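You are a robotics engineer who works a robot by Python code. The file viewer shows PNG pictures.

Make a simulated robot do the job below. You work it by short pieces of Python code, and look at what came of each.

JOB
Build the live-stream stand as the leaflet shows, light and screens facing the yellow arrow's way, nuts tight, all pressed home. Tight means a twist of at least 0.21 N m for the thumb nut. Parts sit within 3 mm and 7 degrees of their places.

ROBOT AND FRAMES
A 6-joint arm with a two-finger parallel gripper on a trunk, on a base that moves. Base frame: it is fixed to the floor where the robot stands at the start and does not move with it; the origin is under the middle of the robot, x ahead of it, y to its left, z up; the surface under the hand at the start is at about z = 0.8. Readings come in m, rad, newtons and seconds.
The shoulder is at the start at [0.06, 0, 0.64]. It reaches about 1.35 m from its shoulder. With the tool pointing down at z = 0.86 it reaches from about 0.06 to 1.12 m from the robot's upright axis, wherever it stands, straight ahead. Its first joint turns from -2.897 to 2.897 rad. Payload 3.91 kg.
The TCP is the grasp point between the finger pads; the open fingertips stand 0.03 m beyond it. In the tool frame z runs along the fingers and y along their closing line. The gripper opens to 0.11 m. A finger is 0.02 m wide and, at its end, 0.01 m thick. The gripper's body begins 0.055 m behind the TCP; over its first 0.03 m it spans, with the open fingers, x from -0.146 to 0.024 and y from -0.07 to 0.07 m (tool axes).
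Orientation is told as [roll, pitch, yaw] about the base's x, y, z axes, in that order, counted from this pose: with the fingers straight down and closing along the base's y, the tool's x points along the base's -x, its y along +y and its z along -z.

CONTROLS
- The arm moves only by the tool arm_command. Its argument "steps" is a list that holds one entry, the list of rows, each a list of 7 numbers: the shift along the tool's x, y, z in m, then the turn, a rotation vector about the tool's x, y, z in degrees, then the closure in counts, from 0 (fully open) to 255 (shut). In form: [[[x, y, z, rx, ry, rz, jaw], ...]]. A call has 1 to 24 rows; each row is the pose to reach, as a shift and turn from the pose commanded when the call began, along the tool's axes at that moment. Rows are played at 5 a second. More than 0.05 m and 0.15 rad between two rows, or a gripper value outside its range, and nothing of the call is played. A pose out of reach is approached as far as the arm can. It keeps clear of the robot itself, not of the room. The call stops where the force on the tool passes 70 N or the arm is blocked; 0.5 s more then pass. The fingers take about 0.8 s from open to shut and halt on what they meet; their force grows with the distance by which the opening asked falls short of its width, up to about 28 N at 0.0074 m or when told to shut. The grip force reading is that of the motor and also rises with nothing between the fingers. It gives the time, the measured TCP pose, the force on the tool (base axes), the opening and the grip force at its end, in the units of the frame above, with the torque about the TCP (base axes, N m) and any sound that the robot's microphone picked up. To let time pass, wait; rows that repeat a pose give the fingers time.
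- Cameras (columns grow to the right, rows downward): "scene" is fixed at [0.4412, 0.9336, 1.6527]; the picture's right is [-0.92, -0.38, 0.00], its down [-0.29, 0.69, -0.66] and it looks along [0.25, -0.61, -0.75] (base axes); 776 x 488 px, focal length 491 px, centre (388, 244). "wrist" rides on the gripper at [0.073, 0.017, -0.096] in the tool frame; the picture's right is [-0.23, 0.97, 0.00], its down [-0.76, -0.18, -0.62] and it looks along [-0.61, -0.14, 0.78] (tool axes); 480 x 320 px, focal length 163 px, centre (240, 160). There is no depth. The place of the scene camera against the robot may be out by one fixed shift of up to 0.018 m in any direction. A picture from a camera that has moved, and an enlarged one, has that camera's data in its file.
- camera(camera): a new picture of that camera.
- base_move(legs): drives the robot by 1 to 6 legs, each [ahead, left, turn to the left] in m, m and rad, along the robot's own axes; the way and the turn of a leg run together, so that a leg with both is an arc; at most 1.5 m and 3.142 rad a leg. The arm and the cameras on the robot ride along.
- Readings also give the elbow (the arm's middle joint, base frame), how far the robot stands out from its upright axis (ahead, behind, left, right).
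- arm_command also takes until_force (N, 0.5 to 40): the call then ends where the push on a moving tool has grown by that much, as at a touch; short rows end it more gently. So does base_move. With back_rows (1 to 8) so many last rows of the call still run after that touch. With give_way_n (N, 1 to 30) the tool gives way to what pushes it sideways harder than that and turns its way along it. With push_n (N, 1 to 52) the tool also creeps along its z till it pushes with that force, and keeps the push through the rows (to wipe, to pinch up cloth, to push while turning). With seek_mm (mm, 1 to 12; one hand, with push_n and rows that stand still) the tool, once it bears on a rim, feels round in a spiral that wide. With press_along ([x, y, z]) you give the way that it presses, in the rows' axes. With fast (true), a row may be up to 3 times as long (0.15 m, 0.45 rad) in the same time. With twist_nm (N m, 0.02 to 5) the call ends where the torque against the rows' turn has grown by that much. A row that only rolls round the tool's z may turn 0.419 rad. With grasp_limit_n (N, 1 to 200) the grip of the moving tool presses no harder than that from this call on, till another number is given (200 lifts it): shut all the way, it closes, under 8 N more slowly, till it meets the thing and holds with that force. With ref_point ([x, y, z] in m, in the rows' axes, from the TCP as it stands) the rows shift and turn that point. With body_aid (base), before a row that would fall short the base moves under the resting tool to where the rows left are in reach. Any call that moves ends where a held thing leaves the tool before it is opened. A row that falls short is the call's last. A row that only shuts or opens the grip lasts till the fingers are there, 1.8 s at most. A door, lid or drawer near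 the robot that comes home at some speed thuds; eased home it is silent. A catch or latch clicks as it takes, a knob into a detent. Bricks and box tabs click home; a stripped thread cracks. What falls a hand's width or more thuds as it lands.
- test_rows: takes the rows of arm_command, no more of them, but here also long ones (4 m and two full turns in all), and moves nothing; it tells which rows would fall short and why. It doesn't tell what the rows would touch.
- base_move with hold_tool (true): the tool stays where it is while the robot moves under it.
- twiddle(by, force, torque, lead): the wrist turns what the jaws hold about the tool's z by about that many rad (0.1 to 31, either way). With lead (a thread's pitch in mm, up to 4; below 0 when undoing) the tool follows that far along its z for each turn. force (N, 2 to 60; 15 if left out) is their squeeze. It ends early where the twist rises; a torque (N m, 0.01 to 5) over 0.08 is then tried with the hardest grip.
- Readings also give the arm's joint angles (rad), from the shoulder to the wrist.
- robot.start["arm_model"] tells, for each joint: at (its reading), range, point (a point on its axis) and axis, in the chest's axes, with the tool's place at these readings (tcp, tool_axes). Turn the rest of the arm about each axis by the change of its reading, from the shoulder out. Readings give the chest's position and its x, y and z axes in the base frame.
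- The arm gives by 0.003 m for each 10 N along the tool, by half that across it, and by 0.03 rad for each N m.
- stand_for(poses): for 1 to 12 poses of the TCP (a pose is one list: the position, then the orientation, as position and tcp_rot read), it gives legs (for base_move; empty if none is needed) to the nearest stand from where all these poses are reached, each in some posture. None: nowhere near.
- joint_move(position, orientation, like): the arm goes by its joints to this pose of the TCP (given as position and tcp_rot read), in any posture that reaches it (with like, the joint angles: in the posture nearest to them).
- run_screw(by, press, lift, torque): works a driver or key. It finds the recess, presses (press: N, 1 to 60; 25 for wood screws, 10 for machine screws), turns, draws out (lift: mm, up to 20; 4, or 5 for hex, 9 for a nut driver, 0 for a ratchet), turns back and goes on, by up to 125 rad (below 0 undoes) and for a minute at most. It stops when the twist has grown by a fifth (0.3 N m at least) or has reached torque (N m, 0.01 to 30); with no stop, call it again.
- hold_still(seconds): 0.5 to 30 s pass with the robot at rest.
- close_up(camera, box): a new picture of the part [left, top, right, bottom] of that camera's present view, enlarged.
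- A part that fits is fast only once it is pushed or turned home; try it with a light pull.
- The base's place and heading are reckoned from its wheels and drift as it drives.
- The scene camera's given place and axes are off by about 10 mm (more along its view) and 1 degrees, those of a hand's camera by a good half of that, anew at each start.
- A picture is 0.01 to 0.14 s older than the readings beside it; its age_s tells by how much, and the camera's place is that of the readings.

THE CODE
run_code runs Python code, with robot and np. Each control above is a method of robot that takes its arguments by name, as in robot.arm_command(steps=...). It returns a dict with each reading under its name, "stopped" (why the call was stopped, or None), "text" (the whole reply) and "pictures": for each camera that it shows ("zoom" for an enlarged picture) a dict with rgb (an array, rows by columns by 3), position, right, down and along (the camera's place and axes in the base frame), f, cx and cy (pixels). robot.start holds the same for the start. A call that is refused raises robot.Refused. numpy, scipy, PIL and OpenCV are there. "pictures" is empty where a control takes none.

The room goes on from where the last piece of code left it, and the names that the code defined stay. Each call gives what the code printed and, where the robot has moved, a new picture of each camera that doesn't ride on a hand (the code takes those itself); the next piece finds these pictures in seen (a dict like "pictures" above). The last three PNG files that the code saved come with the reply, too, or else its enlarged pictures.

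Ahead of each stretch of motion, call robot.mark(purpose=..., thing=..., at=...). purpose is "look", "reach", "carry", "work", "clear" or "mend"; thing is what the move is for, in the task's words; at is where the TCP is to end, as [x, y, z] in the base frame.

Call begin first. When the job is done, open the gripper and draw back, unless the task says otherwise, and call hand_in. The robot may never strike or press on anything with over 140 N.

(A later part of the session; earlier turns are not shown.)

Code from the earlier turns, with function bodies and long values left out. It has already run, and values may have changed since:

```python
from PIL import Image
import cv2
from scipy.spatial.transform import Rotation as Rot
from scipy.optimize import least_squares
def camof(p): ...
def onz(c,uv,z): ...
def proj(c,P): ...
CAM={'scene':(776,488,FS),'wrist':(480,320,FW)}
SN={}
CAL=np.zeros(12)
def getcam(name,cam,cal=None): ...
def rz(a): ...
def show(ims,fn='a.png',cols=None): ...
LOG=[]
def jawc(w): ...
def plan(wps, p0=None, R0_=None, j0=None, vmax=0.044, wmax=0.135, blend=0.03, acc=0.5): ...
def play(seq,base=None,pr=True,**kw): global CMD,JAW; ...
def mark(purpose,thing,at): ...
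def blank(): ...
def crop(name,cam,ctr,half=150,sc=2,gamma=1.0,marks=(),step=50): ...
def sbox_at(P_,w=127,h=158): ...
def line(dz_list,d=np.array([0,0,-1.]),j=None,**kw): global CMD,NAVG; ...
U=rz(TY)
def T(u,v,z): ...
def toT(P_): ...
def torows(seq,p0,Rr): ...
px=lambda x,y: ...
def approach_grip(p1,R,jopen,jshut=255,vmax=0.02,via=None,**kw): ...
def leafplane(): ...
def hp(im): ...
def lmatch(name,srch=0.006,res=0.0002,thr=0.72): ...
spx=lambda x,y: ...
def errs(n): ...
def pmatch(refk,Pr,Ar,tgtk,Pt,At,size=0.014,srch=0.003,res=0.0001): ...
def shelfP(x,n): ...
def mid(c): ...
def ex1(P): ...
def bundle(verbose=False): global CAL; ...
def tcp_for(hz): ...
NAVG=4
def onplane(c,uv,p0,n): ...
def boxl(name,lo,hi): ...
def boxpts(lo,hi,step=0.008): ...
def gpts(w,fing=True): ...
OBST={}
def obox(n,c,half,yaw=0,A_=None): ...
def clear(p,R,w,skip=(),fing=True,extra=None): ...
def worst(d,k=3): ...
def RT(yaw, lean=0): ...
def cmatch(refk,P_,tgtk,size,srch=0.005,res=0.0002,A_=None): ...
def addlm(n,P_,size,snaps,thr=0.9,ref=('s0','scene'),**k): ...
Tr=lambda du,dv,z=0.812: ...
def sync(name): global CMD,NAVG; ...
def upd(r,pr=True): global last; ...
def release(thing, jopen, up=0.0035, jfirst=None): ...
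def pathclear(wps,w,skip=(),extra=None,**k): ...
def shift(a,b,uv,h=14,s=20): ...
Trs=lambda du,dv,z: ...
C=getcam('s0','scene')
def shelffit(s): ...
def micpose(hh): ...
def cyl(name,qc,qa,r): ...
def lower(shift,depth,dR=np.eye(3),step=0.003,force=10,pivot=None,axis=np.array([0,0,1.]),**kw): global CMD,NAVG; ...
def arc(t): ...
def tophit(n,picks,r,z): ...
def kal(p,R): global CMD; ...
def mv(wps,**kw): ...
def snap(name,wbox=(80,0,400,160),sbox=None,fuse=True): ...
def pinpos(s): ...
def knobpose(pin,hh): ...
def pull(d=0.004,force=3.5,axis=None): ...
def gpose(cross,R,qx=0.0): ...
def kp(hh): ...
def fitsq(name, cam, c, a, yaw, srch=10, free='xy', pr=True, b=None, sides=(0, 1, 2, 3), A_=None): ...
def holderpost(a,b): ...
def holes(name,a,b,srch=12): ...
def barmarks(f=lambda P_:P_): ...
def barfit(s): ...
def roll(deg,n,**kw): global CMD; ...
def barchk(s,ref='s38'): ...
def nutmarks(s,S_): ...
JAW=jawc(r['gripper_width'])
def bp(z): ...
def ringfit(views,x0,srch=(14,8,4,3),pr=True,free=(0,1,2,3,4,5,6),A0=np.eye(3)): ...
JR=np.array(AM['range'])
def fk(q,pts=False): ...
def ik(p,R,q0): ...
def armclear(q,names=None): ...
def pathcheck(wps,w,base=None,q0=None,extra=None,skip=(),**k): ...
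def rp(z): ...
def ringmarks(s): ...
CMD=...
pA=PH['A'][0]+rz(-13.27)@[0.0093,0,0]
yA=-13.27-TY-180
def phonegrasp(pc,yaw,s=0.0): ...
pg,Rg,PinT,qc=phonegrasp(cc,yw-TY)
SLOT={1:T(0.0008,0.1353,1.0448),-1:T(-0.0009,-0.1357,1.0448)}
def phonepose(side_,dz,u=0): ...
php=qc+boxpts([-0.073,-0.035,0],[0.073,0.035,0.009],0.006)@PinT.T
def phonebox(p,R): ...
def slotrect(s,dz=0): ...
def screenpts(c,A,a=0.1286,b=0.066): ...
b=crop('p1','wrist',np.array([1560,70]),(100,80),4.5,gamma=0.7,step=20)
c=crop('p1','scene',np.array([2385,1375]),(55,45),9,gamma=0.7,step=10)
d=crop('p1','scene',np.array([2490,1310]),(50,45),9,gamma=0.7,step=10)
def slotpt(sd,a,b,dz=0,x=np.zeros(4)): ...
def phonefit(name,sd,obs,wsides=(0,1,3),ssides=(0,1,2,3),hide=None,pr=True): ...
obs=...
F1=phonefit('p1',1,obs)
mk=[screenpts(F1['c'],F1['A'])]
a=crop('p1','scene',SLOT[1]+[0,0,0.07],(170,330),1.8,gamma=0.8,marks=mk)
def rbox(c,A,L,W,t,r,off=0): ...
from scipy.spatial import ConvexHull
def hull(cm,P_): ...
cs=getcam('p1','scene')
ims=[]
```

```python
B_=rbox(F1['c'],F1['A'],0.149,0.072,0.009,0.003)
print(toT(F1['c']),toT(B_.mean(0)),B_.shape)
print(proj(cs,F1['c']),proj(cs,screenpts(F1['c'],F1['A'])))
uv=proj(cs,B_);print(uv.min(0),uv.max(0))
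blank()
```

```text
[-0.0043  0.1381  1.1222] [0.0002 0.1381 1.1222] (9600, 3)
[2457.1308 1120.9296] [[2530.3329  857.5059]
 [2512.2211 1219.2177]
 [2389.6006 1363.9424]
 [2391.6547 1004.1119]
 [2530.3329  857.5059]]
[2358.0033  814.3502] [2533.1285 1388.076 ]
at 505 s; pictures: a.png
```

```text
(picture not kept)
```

```python
cs=dict(p=cs['p']-CAL[0:3],R=Rot.from_rotvec(CAL[3:6]).as_matrix().T@cs['R'],f=CAM['scene'][2],cx=CAM['scene'][0]/2,cy=CAM['scene'][1]/2)
print(cs['p'],camof(robot.start['pictures']['scene'])['p'],np.abs(cs['R']-camof(robot.start['pictures']['scene'])['R']).max())
cs6=getcam('p1','scene');print(cs6['p'],C['p'],np.abs(cs6['R']-C['R']).max())
ims=[]
for t_,r_ in ((0.009,0.003),(0.008,0.002)):
    H_=hull(cs6,rbox(F1['c'],F1['A'],0.148,0.072,t_,r_))
    ims.append(np.vstack([crop('p1','scene',np.array(q_),(45,30),9,gamma=0.7,step=10,marks=[H_]) for q_ in ((2385,1370),(2385,975),(2510,835))]))
show(ims)
# which globals do my helpers use?
import types
used=set()
for n_,f_ in list(globals().items()):
    if isinstance(f_,types.FunctionType) and f_.__globals__ is globals():
        def names(co):
            s_=set(co.co_names)
            for k in co.co_consts:
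                if isinstance(k,types.CodeType): s_|=names(k)
            return s_
        for m in names(f_.__code__):
            if m in globals() and not isinstance(globals()[m],(types.FunctionType,types.ModuleType)) and len(m)<=3: used.add((m,n_))
dd={}
for m,n_ in used: dd.setdefault(m,[]).append(n_)
print({k:v[:4] for k,v in dd.items()})
```

```text
[0.4412 0.9336 1.6527] [0.4412 0.9336 1.6527] 1.1102230246251565e-16
[0.4387 0.9308 1.6554] [0.4387 0.9308 1.6554] 1.1102230246251565e-16
{'CAM': ['getcam', 'mosaic'], 'axs': ['micpose', 'kp', 'knobpose'], 'SHF': ['shelffit'], 'CMD': ['rel', 'tcp_for', 'kal', 'fuse'], 'SN': ['ringfit', 'snap', 'shift', 'edgepts'], 'x': ['ik', 'fitcirc', 'ringfit', 'f'], 'PV': ['kal', 'mv'], 'Rot': ['Rof', 'getcam', 'kal', 'ringfit'], 'LE': ['phonegrasp'], 'mt': ['kp'], 'U': ['toT', 'obox', 'nutmarks', 'phonepose'], 'JAW': ['release', 'plan', 'grip', 'lower'], 'Rb': ['bp'], 'C': ['barfit', 'Tr', 'Trs', 'shelffit'], 'r_': ['ik', 'lower', 'mid', 'hull'], 'qc': ['phonebox', 'phonepose', 'phonefit'], 'PT': ['bp', 'ringmarks', 'rp'], 'OBS': ['ob', 'bundle', 'errs', 'automatch'], 'R0': ['RT', 'Ry_', 'Rof', 'rpyof'], 'LM': ['lmatch'], 'A': ['tcp_for'], 'JP': ['fk'], 'SIG': ['bundle'], 'PTS': ['bundle', 'errs', 'automatch', 'lmatch'], 'dR': ['tcp_for'], 'skb': ['micpose'], 'JR': ['pathcheck'], 'sph': ['gpts'], 'O': ['toT', 'T'], 'b': ['arc'], 'h': ['tcp_for'], 'R2': ['micpose', 'kp'], 'DEL': ['roll', 'torows'], 'CAL': ['getcam', 'bundle'], 'TY': ['holderpost', 'RT'], 'rv': ['arc'], 'HUB': ['shelffit', 'arc'], 'Q': ['shelfP'], 'Rsh': ['pinpos'], 'JAT': ['fk'], 'LOG': ['upd'], 'cs': ['getcam'], 'AM': ['fk'], 'Rpf': ['phonepose'], 'JA': ['fk'], 'zax': ['nutmarks']}
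at 505 s; pictures: a.png
```

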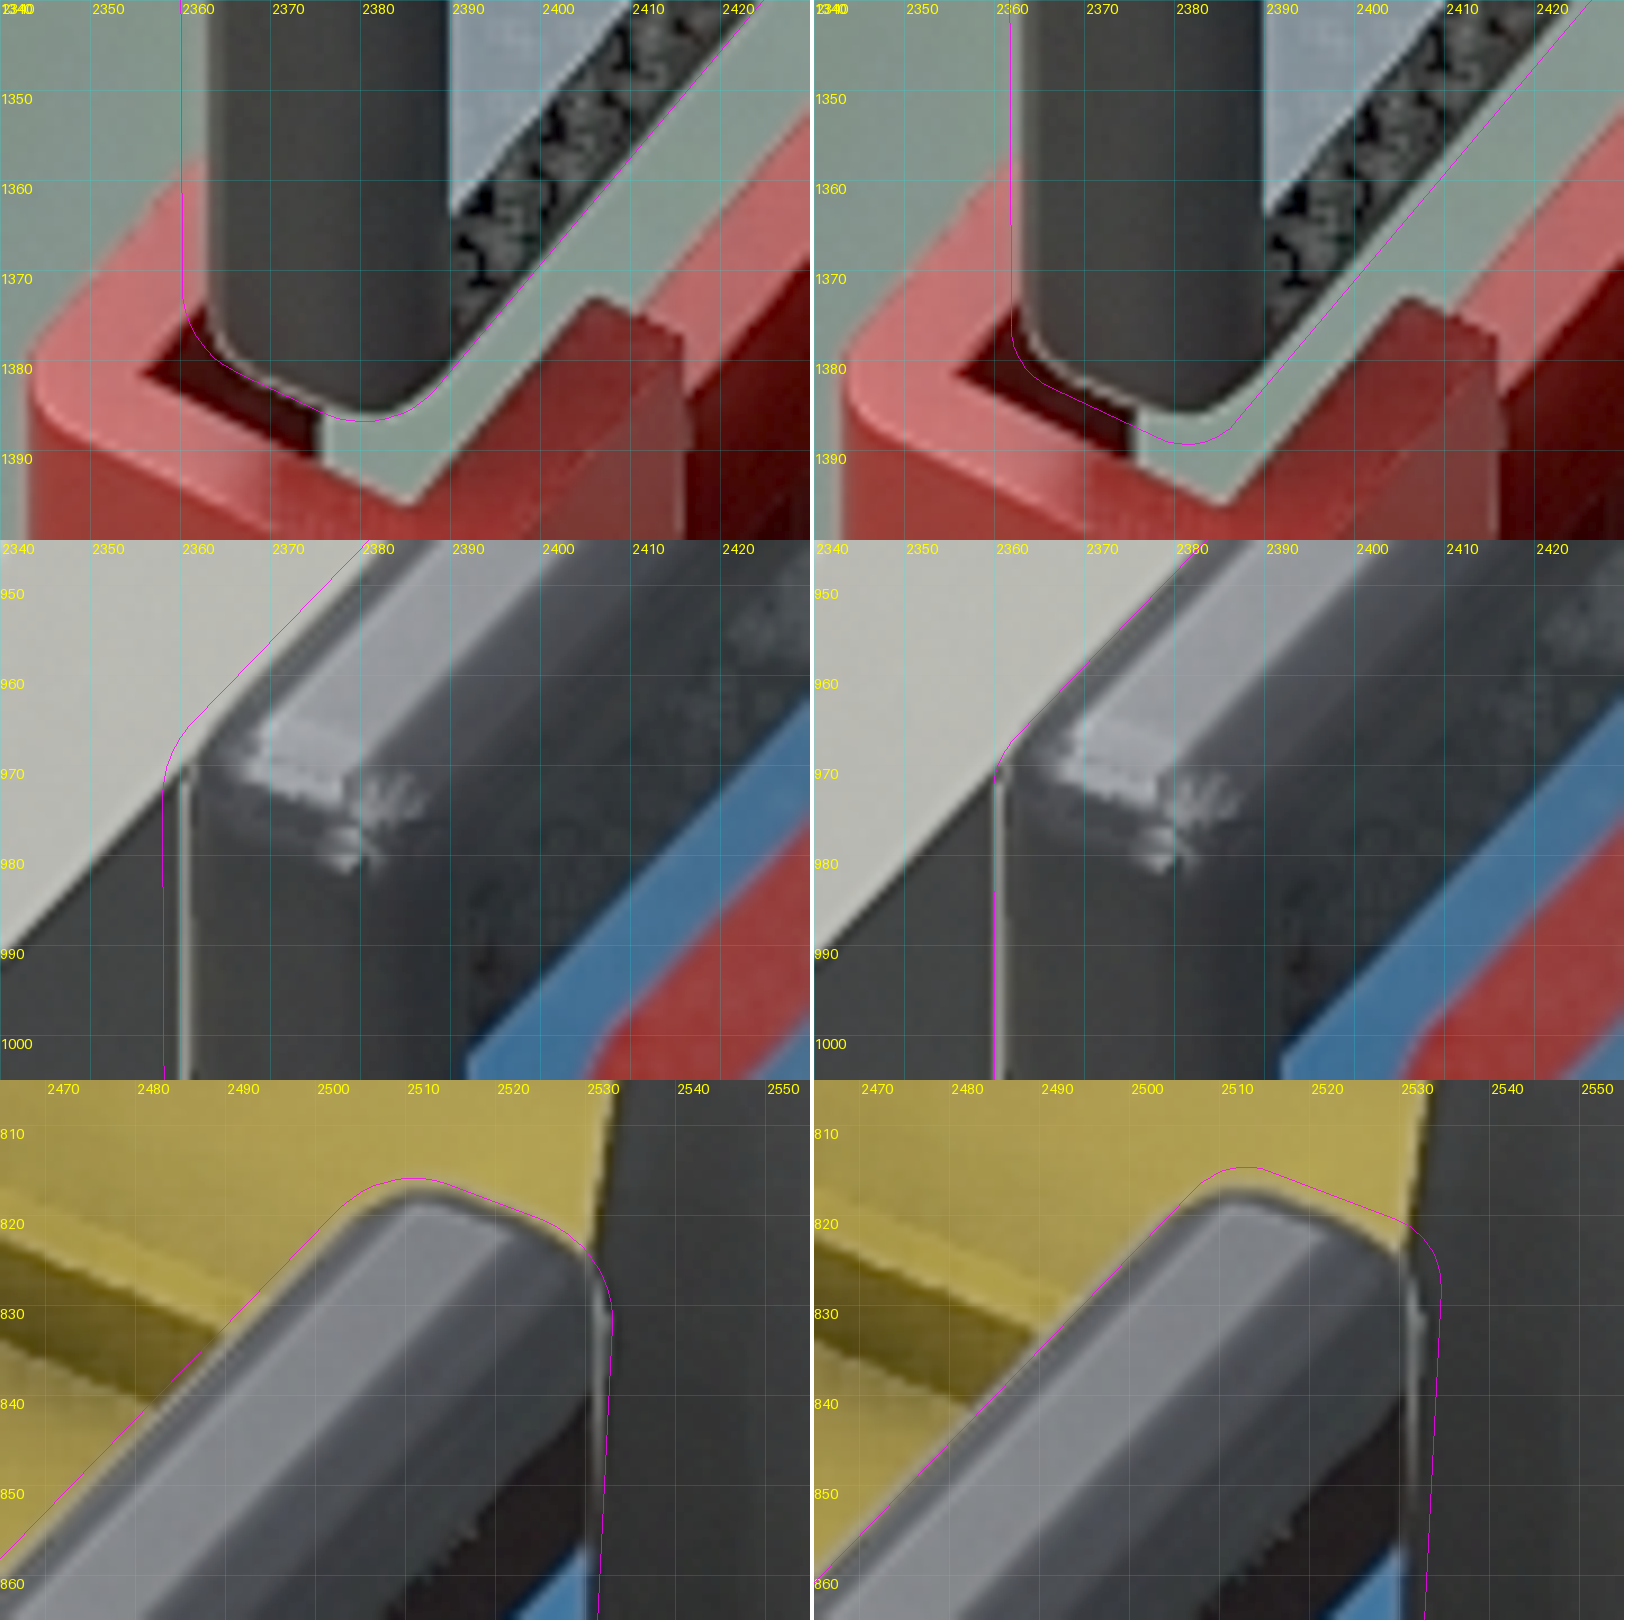

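```python
def slide_in(F,zs,force,du=-0.00025):
    global CMD,NAVG
    b=CMD;dR=Rot.from_rotvec(F['rv']).as_matrix()
    sh=-F['Sx']@[F['rel'][0]+du,F['rel'][1],0]
    # F['foot'] is in camera terms; keep the foot fixed while turning
    arm=b[0]-F['foot'];p0=b[0]+sh+dR@arm-arm;R1=dR@b[1]
    r=play([(p0-np.array([0,0,z]),R1,JAW) for z in zs],base=b,until_force=force)
    s_=p0[2]-r['position'][2]
    if r['stopped']: CMD=(p0-np.array([0,0,s_]),R1);NAVG=2
    print('went down %.1f mm'%(s_*1000));return r
zs=np.r_[0.0003,0.0012,0.003,0.005,np.arange(0.008,0.0441,0.0045),0.046,0.0472,0.0482,0.0492,0.050,0.050]
print(len(zs))
r=slide_in(F1,zs,6)
print(r['text'][:900])
snap('p2',wbox=(80,0,400,160),sbox=sbox_at(SLOT[1]+[0,0,0.02],127,158),fuse=False)
a=crop('p2','scene',SLOT[1]+[0,0,0.02],(200,330),1.8,gamma=0.8)
b=crop('p2','wrist',np.array([1350,480]),(620,480),1.0,gamma=0.8)
show([a,b])
```

```text
19
t 509.3 p [0.6055, 0.3898, 1.0807] rpy [ -2.6 -84.2  -9.1] F [-0.6, -0.3, 0.6] T [-0.04, -0.01, 0.02] w 0.0715 27.9 | stopped in row 18: the force on the tool changed by as much as was asked; the commanded po []
went down 45.7 mm
t: 509.3
position: [0.6055, 0.3898, 1.0807]
tcp_rot: [-0.046, -1.47, -0.158]
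force: [-0.6, -0.3, 0.6]
wrist_torque: [-0.04, -0.01, 0.02]
gripper_width: 0.0715
finger_force: 27.9
joint angles: [-0.752, -0.25, 0.0, 2.135, -1.674, 0.953, 1.881]
elbow: [0.0137, 0.0678, 1.2263]
joints allow a turn about the tool's z of: [1.047, -4.887]
robot x, y, heading: [0.0286, 0.1374, -0.004]
stands out: [0.617, 0.305, 0.366, 0.305]
chest position: [0.0875, 0.1365, 0.6392]
chest axes: [[1.0, -0.0023, -0.0016], [0.0023, 1.0, -0.0005], [0.0016, 0.0005, 1.0]]
stopped in row 18: the force on the tool changed by as much as was asked; the commanded pose now lies on the row's line, as far along as the tool got
at 509 s; pictures: scene, a.png
```

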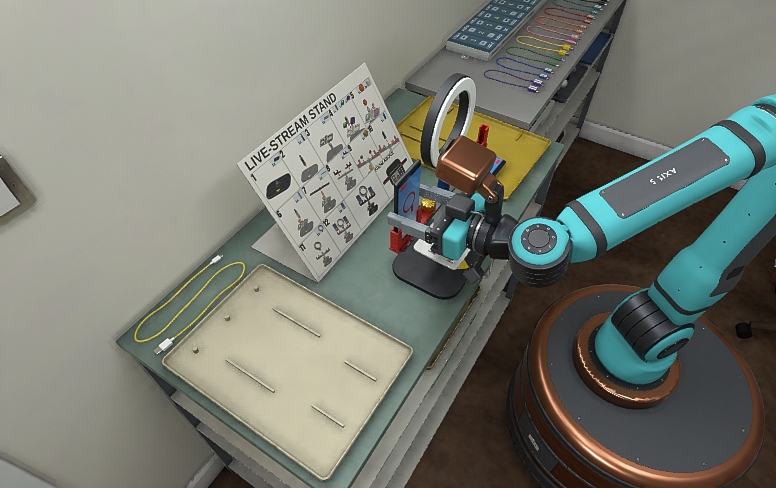

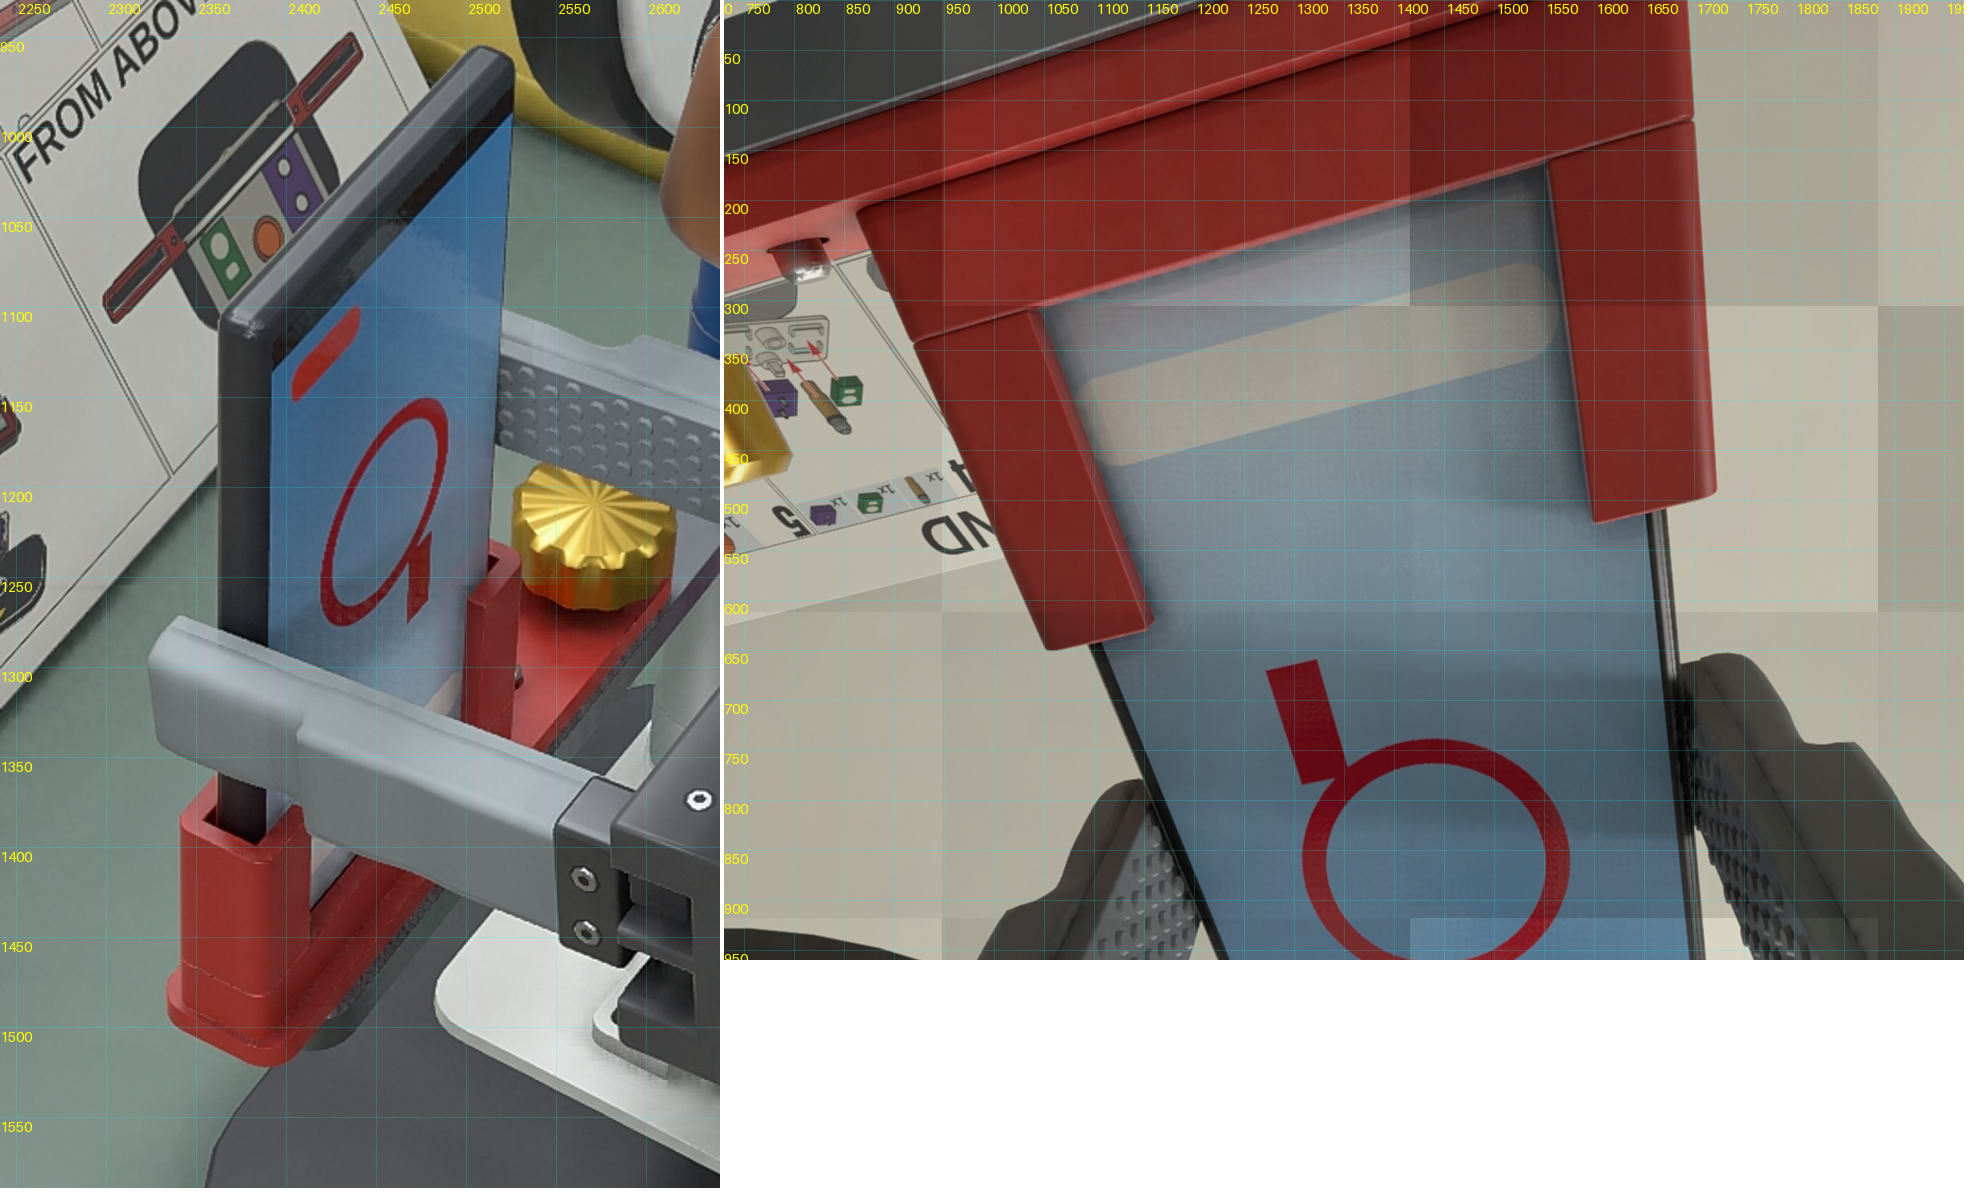

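```python
def phonefit_scene(name,c0,A0,free=(0,2,4),v_fixed=True,sides=(1,2,3),frac=(-0.47,0.47),srch=8):
    cm=getcam(name,'scene');x=np.zeros(len(free))
    def st(x):
        y=np.zeros(6);y[list(free)]=x
        A=Rot.from_rotvec(U@y[3:6]).as_matrix()@A0;return c0+U@y[:3],A
    def edges(c,A):
        P_=[];Tn=[]
        for k in sides:
            n_=np.array([[1,0,0],[0,1,0],[-1,0,0],[0,-1,0]][k],float);t_=np.array([-n_[1],n_[0],0]);L_=(0.066 if k%2==0 else 0.1286)*0.47
            for q in np.linspace(-L_,L_,30): P_.append(n_*[0.1293/2,0.0658/2,0]+q*t_);Tn.append(t_)
        return c+np.array(P_)@A.T,np.array(Tn)@A.T
    for it in range(5):
        c,A=st(x);P_,Tn=edges(c,A);uv=proj(cm,P_);t=proj(cm,P_+1e-4*Tn)-uv;t/=np.linalg.norm(t,axis=1)[:,None]
        n=np.stack([t[:,1],-t[:,0]],1);n*=np.sign(((proj(cm,c)-uv)*n).sum(1))[:,None]
        sr=srch if it<2 else 4;ss=np.arange(-sr-2,sr+2.01,0.5)
        X=(uv[:,None]+ss[None,:,None]*n[:,None]-0.5).astype('f4')
        pf_=cv2.remap(SN[name]['scene'],X[...,0],X[...,1],cv2.INTER_LINEAR).astype('f4')
        bl=pf_[...,2];g=bl[:,4:]-bl[:,:-4];i=np.clip(g.argmax(1),1,g.shape[1]-2);a_=np.arange(len(i))
        den=g[a_,i-1]-2*g[a_,i]+g[a_,i+1];off=np.clip(0.5*(g[a_,i-1]-g[a_,i+1])/np.where(np.abs(den)<1e-6,-1,den),-1,1)
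        ins=pf_[a_,np.minimum(i+8,len(ss)-1)];out=pf_[a_,np.maximum(i-1,0)]
        ok=(g[a_,i]>25)&(ins[:,2]-ins[:,0]>8)&(out.sum(1)<300);tg=uv+(ss[2:-2][i]+0.5*off)[:,None]*n
        so=least_squares(lambda x:np.r_[(((proj(cm,edges(*st(x))[0])-tg)*n).sum(1))[ok],x*30],x,loss='soft_l1',f_scale=0.7,x_scale=0.001);x=so.x
    c,A=st(x);print('n',ok.sum(),'x',np.round(x*1000,1),'med %.2f'%np.median(np.abs(so.fun)),'centre',np.round(toT(c),4),'foot',np.round(toT(c+A@[0.0735,0,0.00425]),4),'up',np.round(np.degrees(-(U.T@A)[:2,0]),2),'yaw %.2f'%np.degrees(np.arctan2((U.T@A)[1,2],(U.T@A)[0,2])))
    return c,A
Ag=U@rz(-0.4)@np.array([[0,0,1],[0,1,0],[-1,0,0.]])
c0_=SLOT[1]+[0,0,-0.043]-Ag@[0.0735,0,0.00425]
c2,A2=phonefit_scene('p2',c0_,Ag,free=(0,2,4))
c2,A2=phonefit_scene('p2',c0_,Ag,free=(0,2,3,4,5))
s=SN['p2'];print(toT(s['pt'])-toT(SN['p1']['pt']))
a=crop('p2','scene',SLOT[1]+[0,0,-0.02],(130,150),3.5,gamma=0.7,marks=[slotrect(1),slotrect(1,-0.044),screenpts(c2,A2)])
b=crop('p1','scene',SLOT[1]+[0,0,-0.02],(130,150),3.5,gamma=0.7,marks=[slotrect(1),slotrect(1,-0.044)])
show([a,b])
```

```text
n 62 x [0.5 0.  0.2] med 0.28 centre [-0.003   0.1353  1.0753] foot [0.0013 0.1353 1.0018] up [0.01 0.  ] yaw -0.40
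n 62 x [ 0.5  0.1 -1.6 -0.6 -4.2] med 0.07 centre [-0.003   0.1353  1.0754] foot [0.0013 0.1352 1.0019] up [-0.03  0.09] yaw -0.64
[ 0.0018 -0.0029 -0.0461]
at 509 s; pictures: a.png
```

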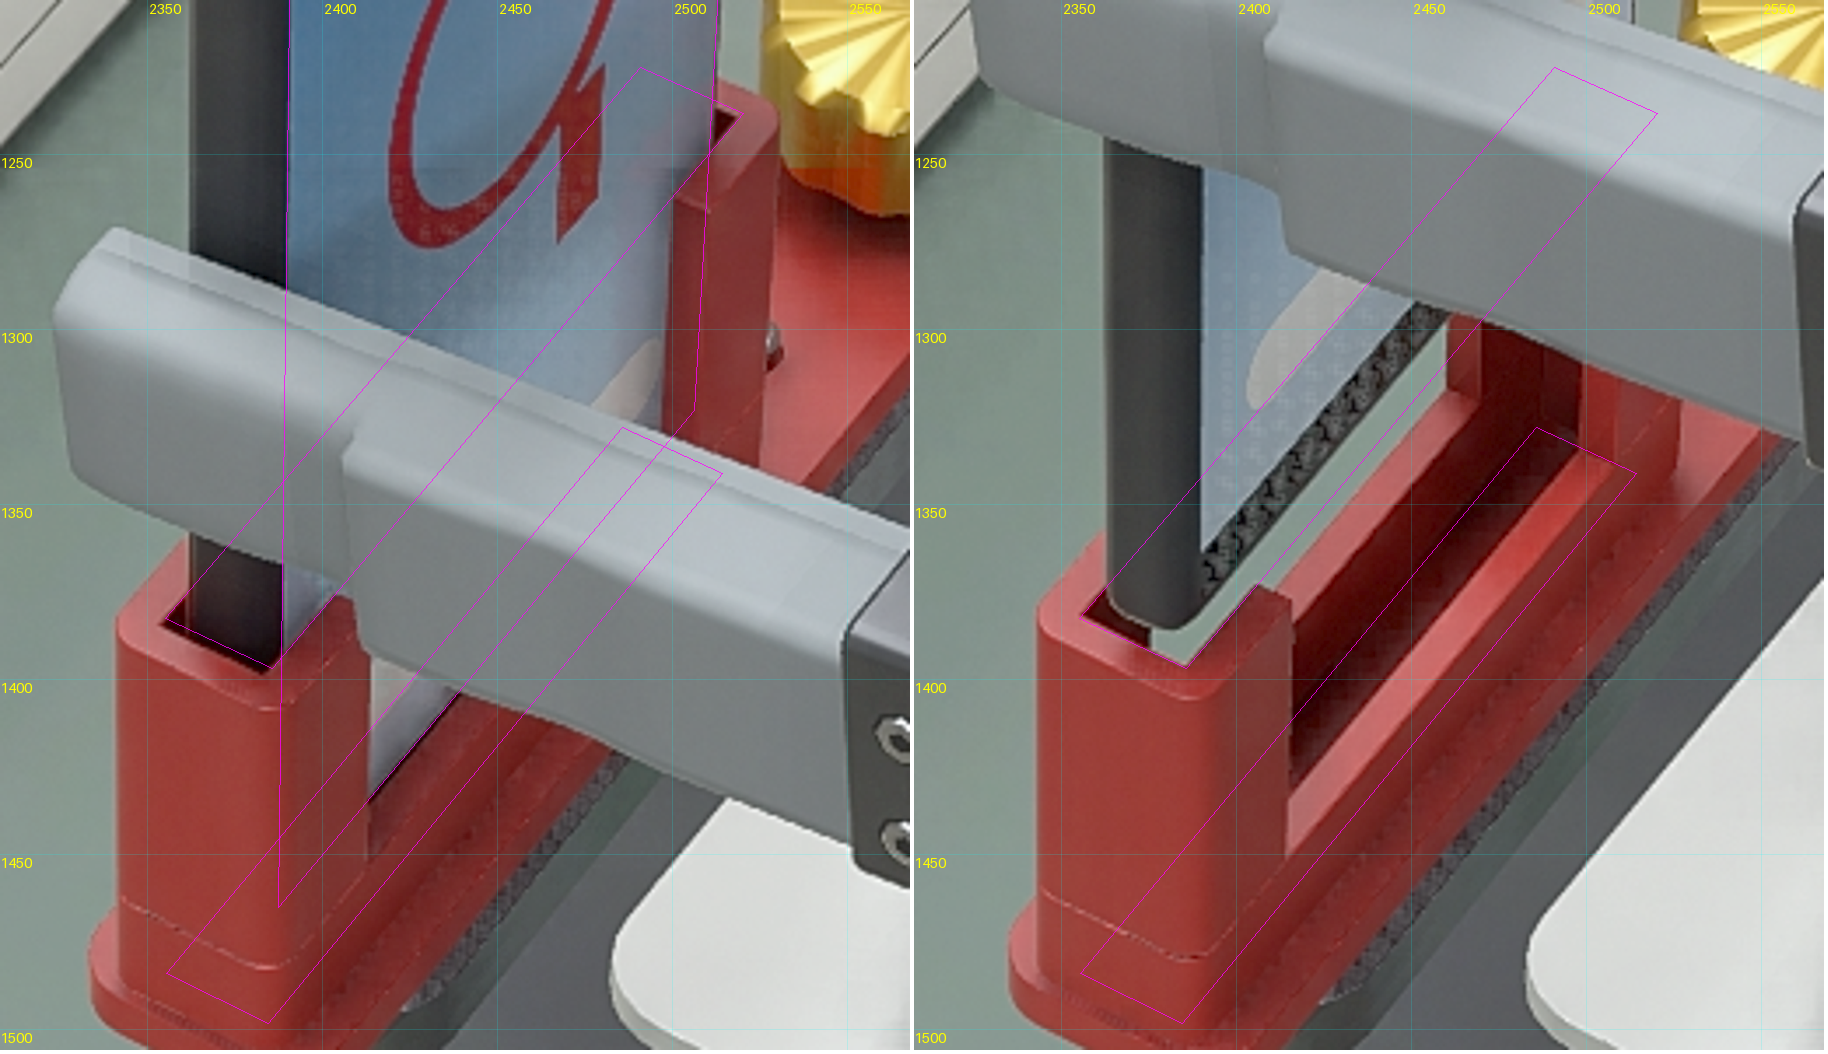

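```python
for q_ in [(2356,1585),(2392,1525),(2400,1680),(2560,1770),(2680,1790)]:
    print(q_,np.round(toT(onz(C,np.array(q_,float),0.812)),3))
print([ (k,v) for k,v in enumerate(LOG) if 'snap' in str(v)][-12:] if not isinstance(LOG[-1],dict) else [(round(v['t']),v['force'],v['text'].split('\n')[-1][:80]) for v in LOG if 'snap' in v.get('text','')])
blank()
```

```text
(2356, 1585) [0.065 0.079 0.812]
(2392, 1525) [0.069 0.048 0.812]
(2400, 1680) [0.029 0.106 0.812]
(2560, 1770) [-0.038  0.109  0.812]
(2680, 1790) [-0.077  0.095  0.812]
[(17, [-2.0, 0.8, 0.3], 'stopped in row 11: the force on the tool changed by as much as was asked; the co'), (38, [4.3, -2.2, 13.2], 'heard: snap'), (90, [-2.1, 0.1, 3.0], 'stopped in row 12: the force on the tool changed by as much as was asked; the co'), (104, [0.7, -0.2, 2.5], 'stopped in row 11: the force on the tool changed by as much as was asked; the co'), (120, [-0.7, 0.4, 2.5], 'stopped in row 11: the force on the tool changed by as much as was asked; the co'), (137, [-1.1, 1.1, 2.5], 'stopped in row 14: the force on the tool changed by as much as was asked; the co'), (142, [-2.8, -0.1, 1.8], 'stopped in row 14: the force on the tool changed by as much as was asked; the co'), (158, [-4.5, -0.8, -0.5], 'stopped in row 13: the force on the tool changed by as much as was asked; the co'), (175, [0.0, -0.4, 1.1], 'stopped in row 15: the force on the tool changed by as much as was asked; the co'), (469, [0.4, 0.1, 0.5], 'stopped in row 13: the force on the tool changed by as much as was asked; the co'), (489, [1.5, 0.1, 20.2], 'heard: snap')]
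at 509 s; pictures: a.png
```

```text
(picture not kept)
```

```python
mark('work','phone',CMD[0]-[0,0,0.002])
r=line(list(np.arange(0.001,0.0061,0.001))+[0.006],until_force=11)
print(r['text'].split('\n')[-2:])
snap('p3',wbox=(80,0,400,160),sbox=sbox_at(SLOT[1]+[0,0,0.02],127,158),fuse=False)
c3,A3=phonefit_scene('p3',c0_,Ag,free=(0,2,3,4,5))
a=crop('p3','scene',SLOT[1]+[0,0,-0.02],(130,150),3.5,gamma=0.7,marks=[slotrect(1),slotrect(1,-0.044),screenpts(c3,A3)])
b=crop('p3','wrist',np.array([1350,400]),(520,400),1.0,gamma=0.8)
show([a,b])
```

```text
t 511.0 p [0.6054, 0.3892, 1.0801] rpy [ -3.4 -84.7  -8.2] F [-0.5, -1.0, 2.1] T [0.02, -0.05, 0.03] w 0.0715 27.6 | stopped in row 6: the force on the tool changed by as much as was asked; the commanded pos []
['chest axes: [[1.0, -0.0024, -0.0015], [0.0024, 1.0, -0.0005], [0.0015, 0.0005, 1.0]]', "stopped in row 6: the force on the tool changed by as much as was asked; the commanded pose now lies on the row's line, as far along as the tool got"]
n 61 x [-0.3  0.1 -2.5 -9.5 -1.3] med 0.06 centre [-0.0037  0.1353  1.0754] foot [0.0012 0.1351 1.0019] up [-0.54  0.14] yaw -0.47
at 511 s; pictures: scene, a.png
```

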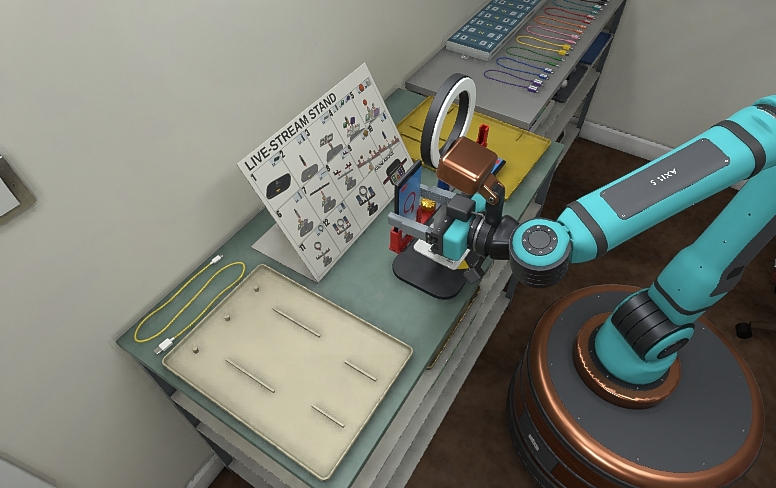

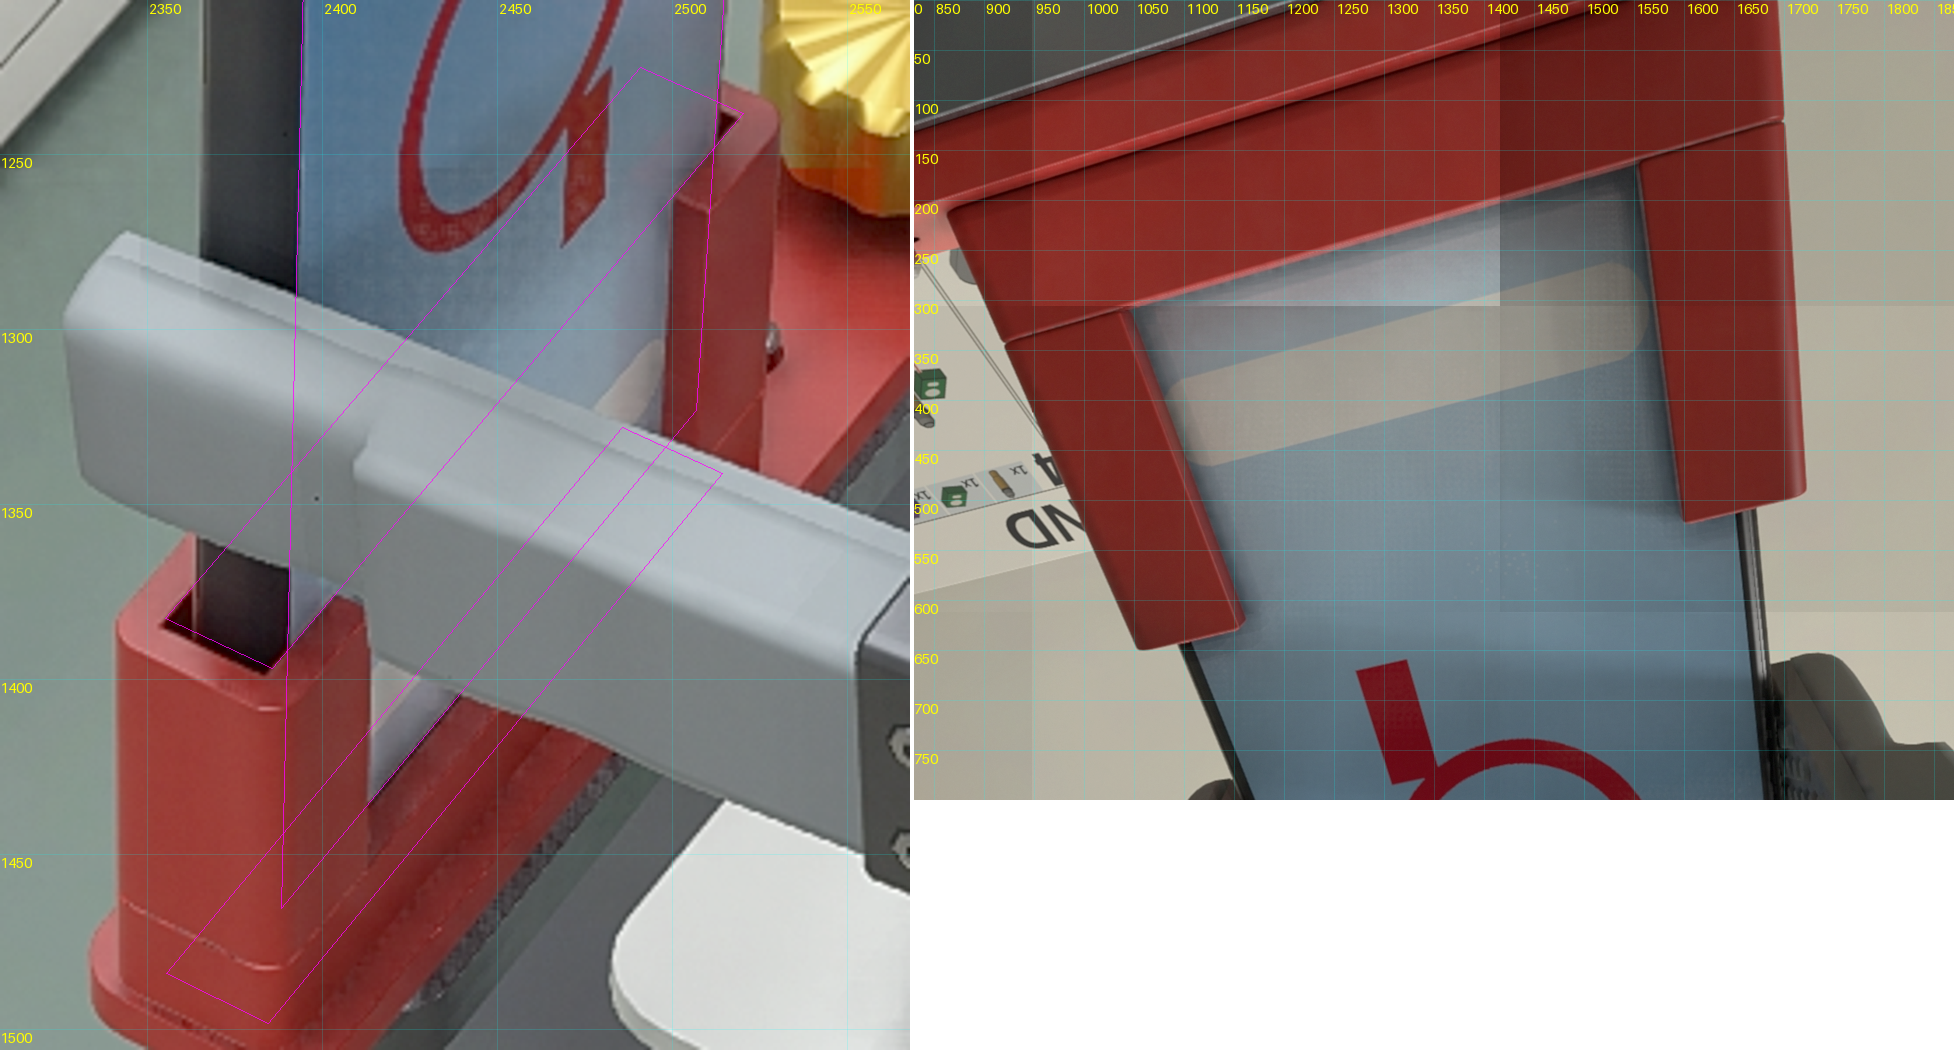

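```python
x_=F1['x'];cw0=getcam('p1','wrist');cwf=dict(cw0);cwf['p']=cw0['p']+U@x_[6:9];cwf['R']=Rot.from_rotvec(U@x_[9:12]).as_matrix()@cw0['R']
# camera in the phone's frame (x to foot, y left, z into screen)
cph=dict(cwf);cph['p']=F1['A'].T@(cwf['p']-F1['c']);cph['R']=F1['A'].T@cwf['R'];print(cph['p'])
for nm,q_ in [('post top in',(1155,622)),('post top out',(1600,521)),('seam in',(1035,308)),('seam out',(1553,161)),('plate in',(866,213)),('plate mid',(1200,100))]:
    P_=onz(cph,np.array(q_,float),-0.0036);print(nm,'above foot %.1f'%((0.0735-P_[0])*1000),'y %.1f'%(P_[1]*1000))
a=crop('p3','wrist',np.array([980,250]),(200,200),2.5,gamma=0.7,step=20)
b=crop('p1','scene',np.array([2480,1335]),(50,50),10,gamma=0.45,step=10,marks=[slotrect(1,-0.042),slotrect(1,-0.044)])
show([a,b])
z=robot.close_up(camera='scene',box=[300,180,400,260]);Image.fromarray(z['pictures']['zoom']['rgb']).save('w.png')
```

```text
[ 0.0532  0.0157 -0.1197]
post top in above foot 41.4 y -25.1
post top out above foot 41.8 y 26.8
seam in above foot 10.1 y -25.3
seam out above foot 10.3 y 26.7
plate in above foot -0.4 y -37.8
plate mid above foot -1.0 y -3.7
at 511 s; pictures: w.png
```

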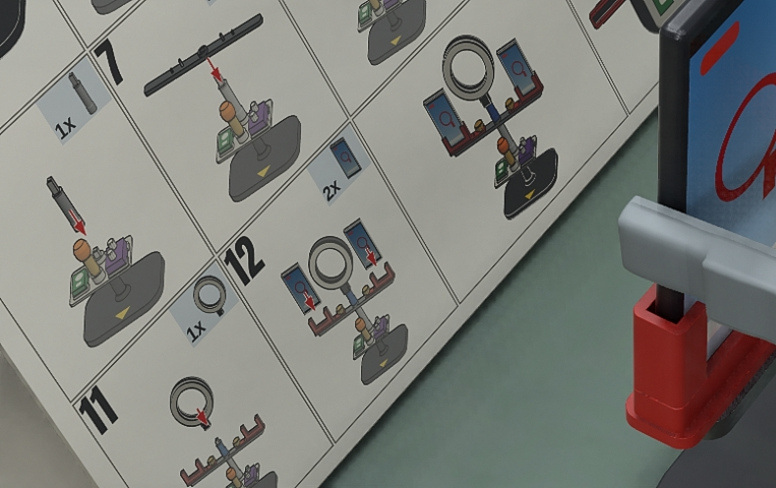

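```python
print(OBST['phoneA'],OBST['holdL'])
print(toT(pA),yA)
pgA,RgA,PinT_A,qc_A=phonegrasp(pA,yA)
print(toT(pgA),np.round(U.T@RgA,2))
print(np.round(U.T@CMD[1],3), toT(CMD[0]))
blank()
```

```text
(array([ 0.6002, -0.0864,  0.814 ]), array([[ 0.9744,  0.225 ,  0.    ],
       [-0.225 ,  0.9744,  0.    ],
       [ 0.    ,  0.    ,  1.    ]]), array([0.073, 0.035, 0.005])) (array([0.6249, 0.3866, 1.02  ]), array([[ 0.9816,  0.1908,  0.    ],
       [-0.1908,  0.9816,  0.    ],
       [ 0.    ,  0.    ,  1.    ]]), array([0.012, 0.04 , 0.025]))
[ 0.0671 -0.3332  0.8188] -182.27
[ 0.064  -0.3331  0.8371] [[ 0.99 -0.04  0.1 ]
 [-0.04 -1.   -0.  ]
 [ 0.1   0.   -0.99]]
[[-0.105  0.006  0.994]
 [-0.001  1.    -0.006]
 [-0.994 -0.001 -0.105]] [-0.0202  0.1357  1.0801]
at 511 s; pictures: a.png
```

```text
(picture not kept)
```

```python
obox('phoneL',(0.0008,0.1353,1.075),(0.0045,0.036,0.0735))
J86=jawc(0.086)
p_=toT(CMD[0])
wa=[(T(-0.075,p_[1],p_[2]+0.002),None,J86),(T(-0.10,0.09,1.10),RT(-3,80),J86),(T(-0.10,-0.12,1.11),RT(-45,50),J86),(T(-0.04,-0.30,1.03),RT(-115,18),J86),(pgA+U@[-0.008,0,0.085],RT(yA+8,-4),J86),(pgA+[0,0,0.04],RgA,J86)]
qe=pathcheck(wa,0.086,skip=('phoneL',))
pathcheck(wa[1:],0.086,base=(wa[0][0],CMD[1]))
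mv(wa,test=True)
print(JR)
```

```text
30 [('holdR', 17, 13), ('ring10', 19, 15), ('ring11', 21, 15), ('holdL', 23, 0), ('ring16', 23, 0)]
 end q [ 0.41 -0.06  0.    2.    0.02  1.1   2.95] max step [0.09 0.06 0.   0.04 0.11 0.07 0.11] min |q6| 0.98 limit margin 0.05
29 [('ring10', 17, 14), ('holdR', 18, 11), ('ring11', 20, 14), ('ring9', 23, 14), ('phoneA', 28, 28)]
 end q [ 0.41 -0.06  0.    2.    0.02  1.1   2.95] max step [0.08 0.05 0.   0.03 0.11 0.07 0.11] min |q6| 1.06 limit margin 0.05
30 rows; would fall short: row 23 (row 23: joint 6 at its end (1 is at the shoulder); short by 0.029 m and 3.543 rad; another posture of the arm reaches the last pose; with body_aid the robot looks for a place from which the rows are in reach)
[[-2.8623  2.8623]
 [-1.4661  2.0595]
 [ 0.      0.    ]
 [ 0.0349  2.5656]
 [-2.8623  2.8623]
 [-2.0071  2.0071]
 [-3.002   3.002 ]]
at 511 s; pictures: scene
```

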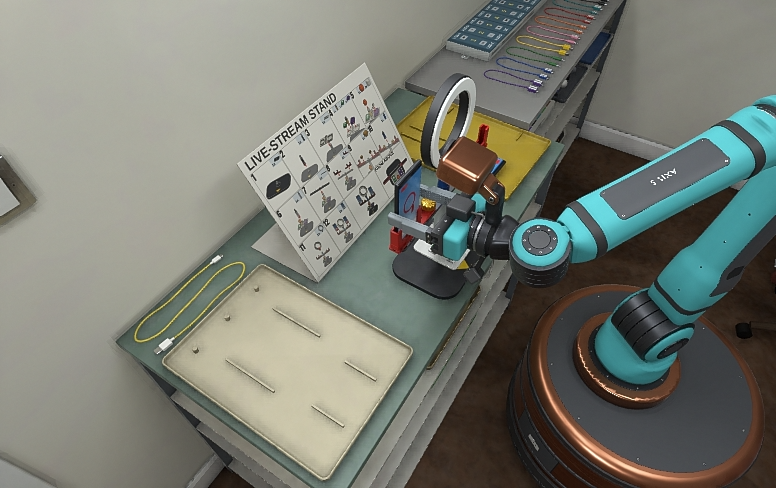

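```python
def test_long(wps,base=None):
    b=CMD if base is None else base
    seq=plan(wps,*b);sub=seq if len(seq)<=24 else [seq[int(round(i))] for i in np.linspace(0,len(seq)-1,24)]
    rows=np.array(torows(sub,*CMD),float)
    for i in range(1,len(rows)):
        v=rows[i,3:6];n_=np.linalg.norm(v);alt=v-360*v/max(n_,1e-9)
        if np.linalg.norm(alt-rows[i-1,3:6])<np.linalg.norm(v-rows[i-1,3:6]): rows[i,3:6]=alt
    print(np.round(np.linalg.norm(rows[:,3:6],axis=1)))
    print(len(seq),robot.test_rows(steps=[[[float(a) for a in r_[:6]]+[int(r_[6])] for r_ in rows]])['text'])
wa=[(T(-0.075,p_[1],p_[2]+0.002),None,J86),(T(-0.11,0.09,1.10),RT(-3,80),J86),(T(-0.115,-0.13,1.11),RT(-45,50),J86),(T(-0.045,-0.31,1.03),RT(-115,18),J86),(pgA+U@[-0.008,0,0.085],RT(yA+8,-4),J86),(pgA+[0,0,0.04],RgA,J86)]
qe=pathcheck(wa,0.086,skip=('phoneL',))
test_long(wa)
```

```text
31 [('holdL', 23, 0), ('ring16', 23, 0), ('holdR', 27, 13), ('ring15', 27, 0), ('ring10', 28, 16)]
 end q [ 0.41 -0.06  0.    2.    0.02  1.1   2.95] max step [0.09 0.06 0.   0.03 0.1  0.07 0.11] min |q6| 0.98 limit margin 0.05
[  0.   1.   9.  16.  24.  39.  46.  54.  60.  74.  81.  88. 102. 109. 116. 130. 135. 141. 147. 159. 165. 171. 180. 181.]
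31 every row is in reach
at 511 s; pictures: scene
```

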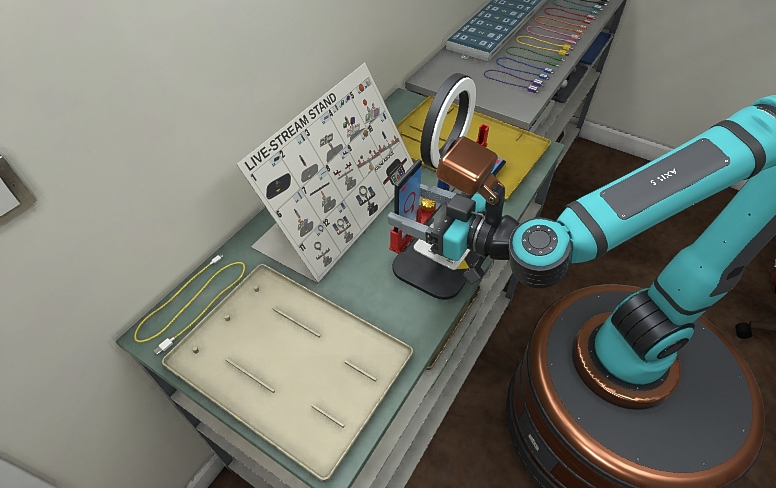

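```python
pfA,RfA=phonepose(-1,0.009)
print(toT(pfA))
ob_=OBST.pop('phoneA')
wcA=[(pgA+[0,0,0.07],None),(T(-0.035,-0.325,1.03),RT(-125,15)),(T(-0.095,-0.235,1.135),RT(-50,52)),(T(-0.085,-0.15,1.15),RT(-6,80)),(pfA+U@[-0.03,0,0.02],RfA),(pfA+[0,0,0.017],None),(pfA,None)]
qe2=pathcheck(wcA,0.0715,base=(pgA,RgA),q0=qe,extra=php)
seq=plan(wcA,pgA,RgA);q=qe
for p,R,j in seq:
    q=ik(p,R,q);print(np.round(toT(p),3),np.round(q,2))
pe_,Re_=phonepose(-1,-0.043);print(np.round(ik(pe_,Re_,q),2), {k:round(v*1000) for k,v in clear(pe_,Re_,0.086,(),).items() if v<0.03},{k:round(v*1000) for k,v in armclear(ik(pe_,Re_,q)).items() if v<0.06})
OBST['phoneA']=ob_
```

```text
[-0.0237 -0.1355  1.1299]
31 [('ring9', 3, 29), ('ring10', 4, 30), ('holdR', 9, 30), ('ring11', 14, 30), ('table', 19, 0)]
 end q [-0.11 -0.58  0.    2.25 -1.55  0.31  1.58] max step [0.06 0.05 0.   0.05 0.15 0.16 0.14] min |q6| 0.31 limit margin 0.06
[ 0.064 -0.333  0.854] [ 0.41 -0.05  0.    2.03  0.02  1.06  2.95]
[ 0.063 -0.333  0.892] [ 0.41 -0.07  0.    1.98  0.02  1.13  2.94]
[ 0.056 -0.332  0.918] [ 0.41 -0.09  0.    1.95  0.01  1.2   2.87]
[ 0.043 -0.331  0.933] [ 0.41 -0.1   0.    1.93 -0.02  1.27  2.76]
[ 0.031 -0.33   0.948] [ 0.4  -0.11  0.    1.92 -0.05  1.33  2.65]
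[ 0.018 -0.329  0.964] [ 0.39 -0.13  0.    1.9  -0.08  1.39  2.54]
[ 0.006 -0.328  0.979] [ 0.38 -0.14  0.    1.89 -0.11  1.45  2.42]
[-0.007 -0.327  0.995] [ 0.37 -0.16  0.    1.88 -0.14  1.5   2.31]
[-0.019 -0.326  1.01 ] [ 0.35 -0.17  0.    1.87 -0.18  1.55  2.19]
[-0.031 -0.325  1.025] [ 0.34 -0.19  0.    1.86 -0.22  1.59  2.08]
[-0.039 -0.319  1.037] [ 0.3  -0.21  0.    1.86 -0.28  1.59  2.  ]
[-0.045 -0.311  1.047] [ 0.25 -0.24  0.    1.87 -0.35  1.58  1.94]
[-0.05  -0.302  1.056] [ 0.2  -0.26  0.    1.89 -0.42  1.56  1.87]
[-0.056 -0.294  1.066] [ 0.16 -0.29  0.    1.9  -0.49  1.54  1.81]
[-0.061 -0.286  1.076] [ 0.11 -0.32  0.    1.91 -0.55  1.52  1.75]
[-0.067 -0.277  1.085] [ 0.06 -0.35  0.    1.93 -0.61  1.5   1.68]
[-0.072 -0.269  1.095] [ 0.01 -0.38  0.    1.95 -0.67  1.47  1.61]
[-0.078 -0.261  1.105] [-0.03 -0.41  0.    1.96 -0.72  1.44  1.54]
[-0.083 -0.253  1.115] [-0.07 -0.44  0.    1.98 -0.77  1.41  1.47]
[-0.089 -0.244  1.124] [-0.11 -0.47  0.    2.   -0.82  1.38  1.39]
[-0.094 -0.235  1.133] [-0.15 -0.5   0.    2.01 -0.86  1.33  1.32]
[-0.094 -0.224  1.137] [-0.19 -0.53  0.    2.04 -0.91  1.25  1.29]
[-0.092 -0.211  1.139] [-0.22 -0.56  0.    2.08 -0.96  1.16  1.28]
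[-0.091 -0.199  1.141] [-0.24 -0.59  0.    2.11 -1.01  1.05  1.27]
[-0.089 -0.186  1.144] [-0.25 -0.62  0.    2.15 -1.05  0.94  1.26]
[-0.088 -0.174  1.146] [-0.25 -0.64  0.    2.18 -1.1   0.82  1.25]
[-0.086 -0.161  1.148] [-0.24 -0.66  0.    2.21 -1.15  0.68  1.25]
[-0.077 -0.148  1.15 ] [-0.2  -0.66  0.    2.23 -1.22  0.52  1.27]
[-0.045 -0.137  1.148] [-0.14 -0.62  0.    2.23 -1.38  0.35  1.4 ]
[-0.028 -0.136  1.136] [-0.12 -0.59  0.    2.25 -1.5   0.31  1.53]
[-0.024 -0.136  1.13 ] [-0.11 -0.58  0.    2.25 -1.55  0.31  1.58]
[-0.11 -0.57  0.    2.34 -1.86  0.32  1.9 ] {'holdR': 20, 'ring10': 29, 'ring11': 22, 'ring12': 25} {}
at 511 s; pictures: none, as the robot has not moved
```

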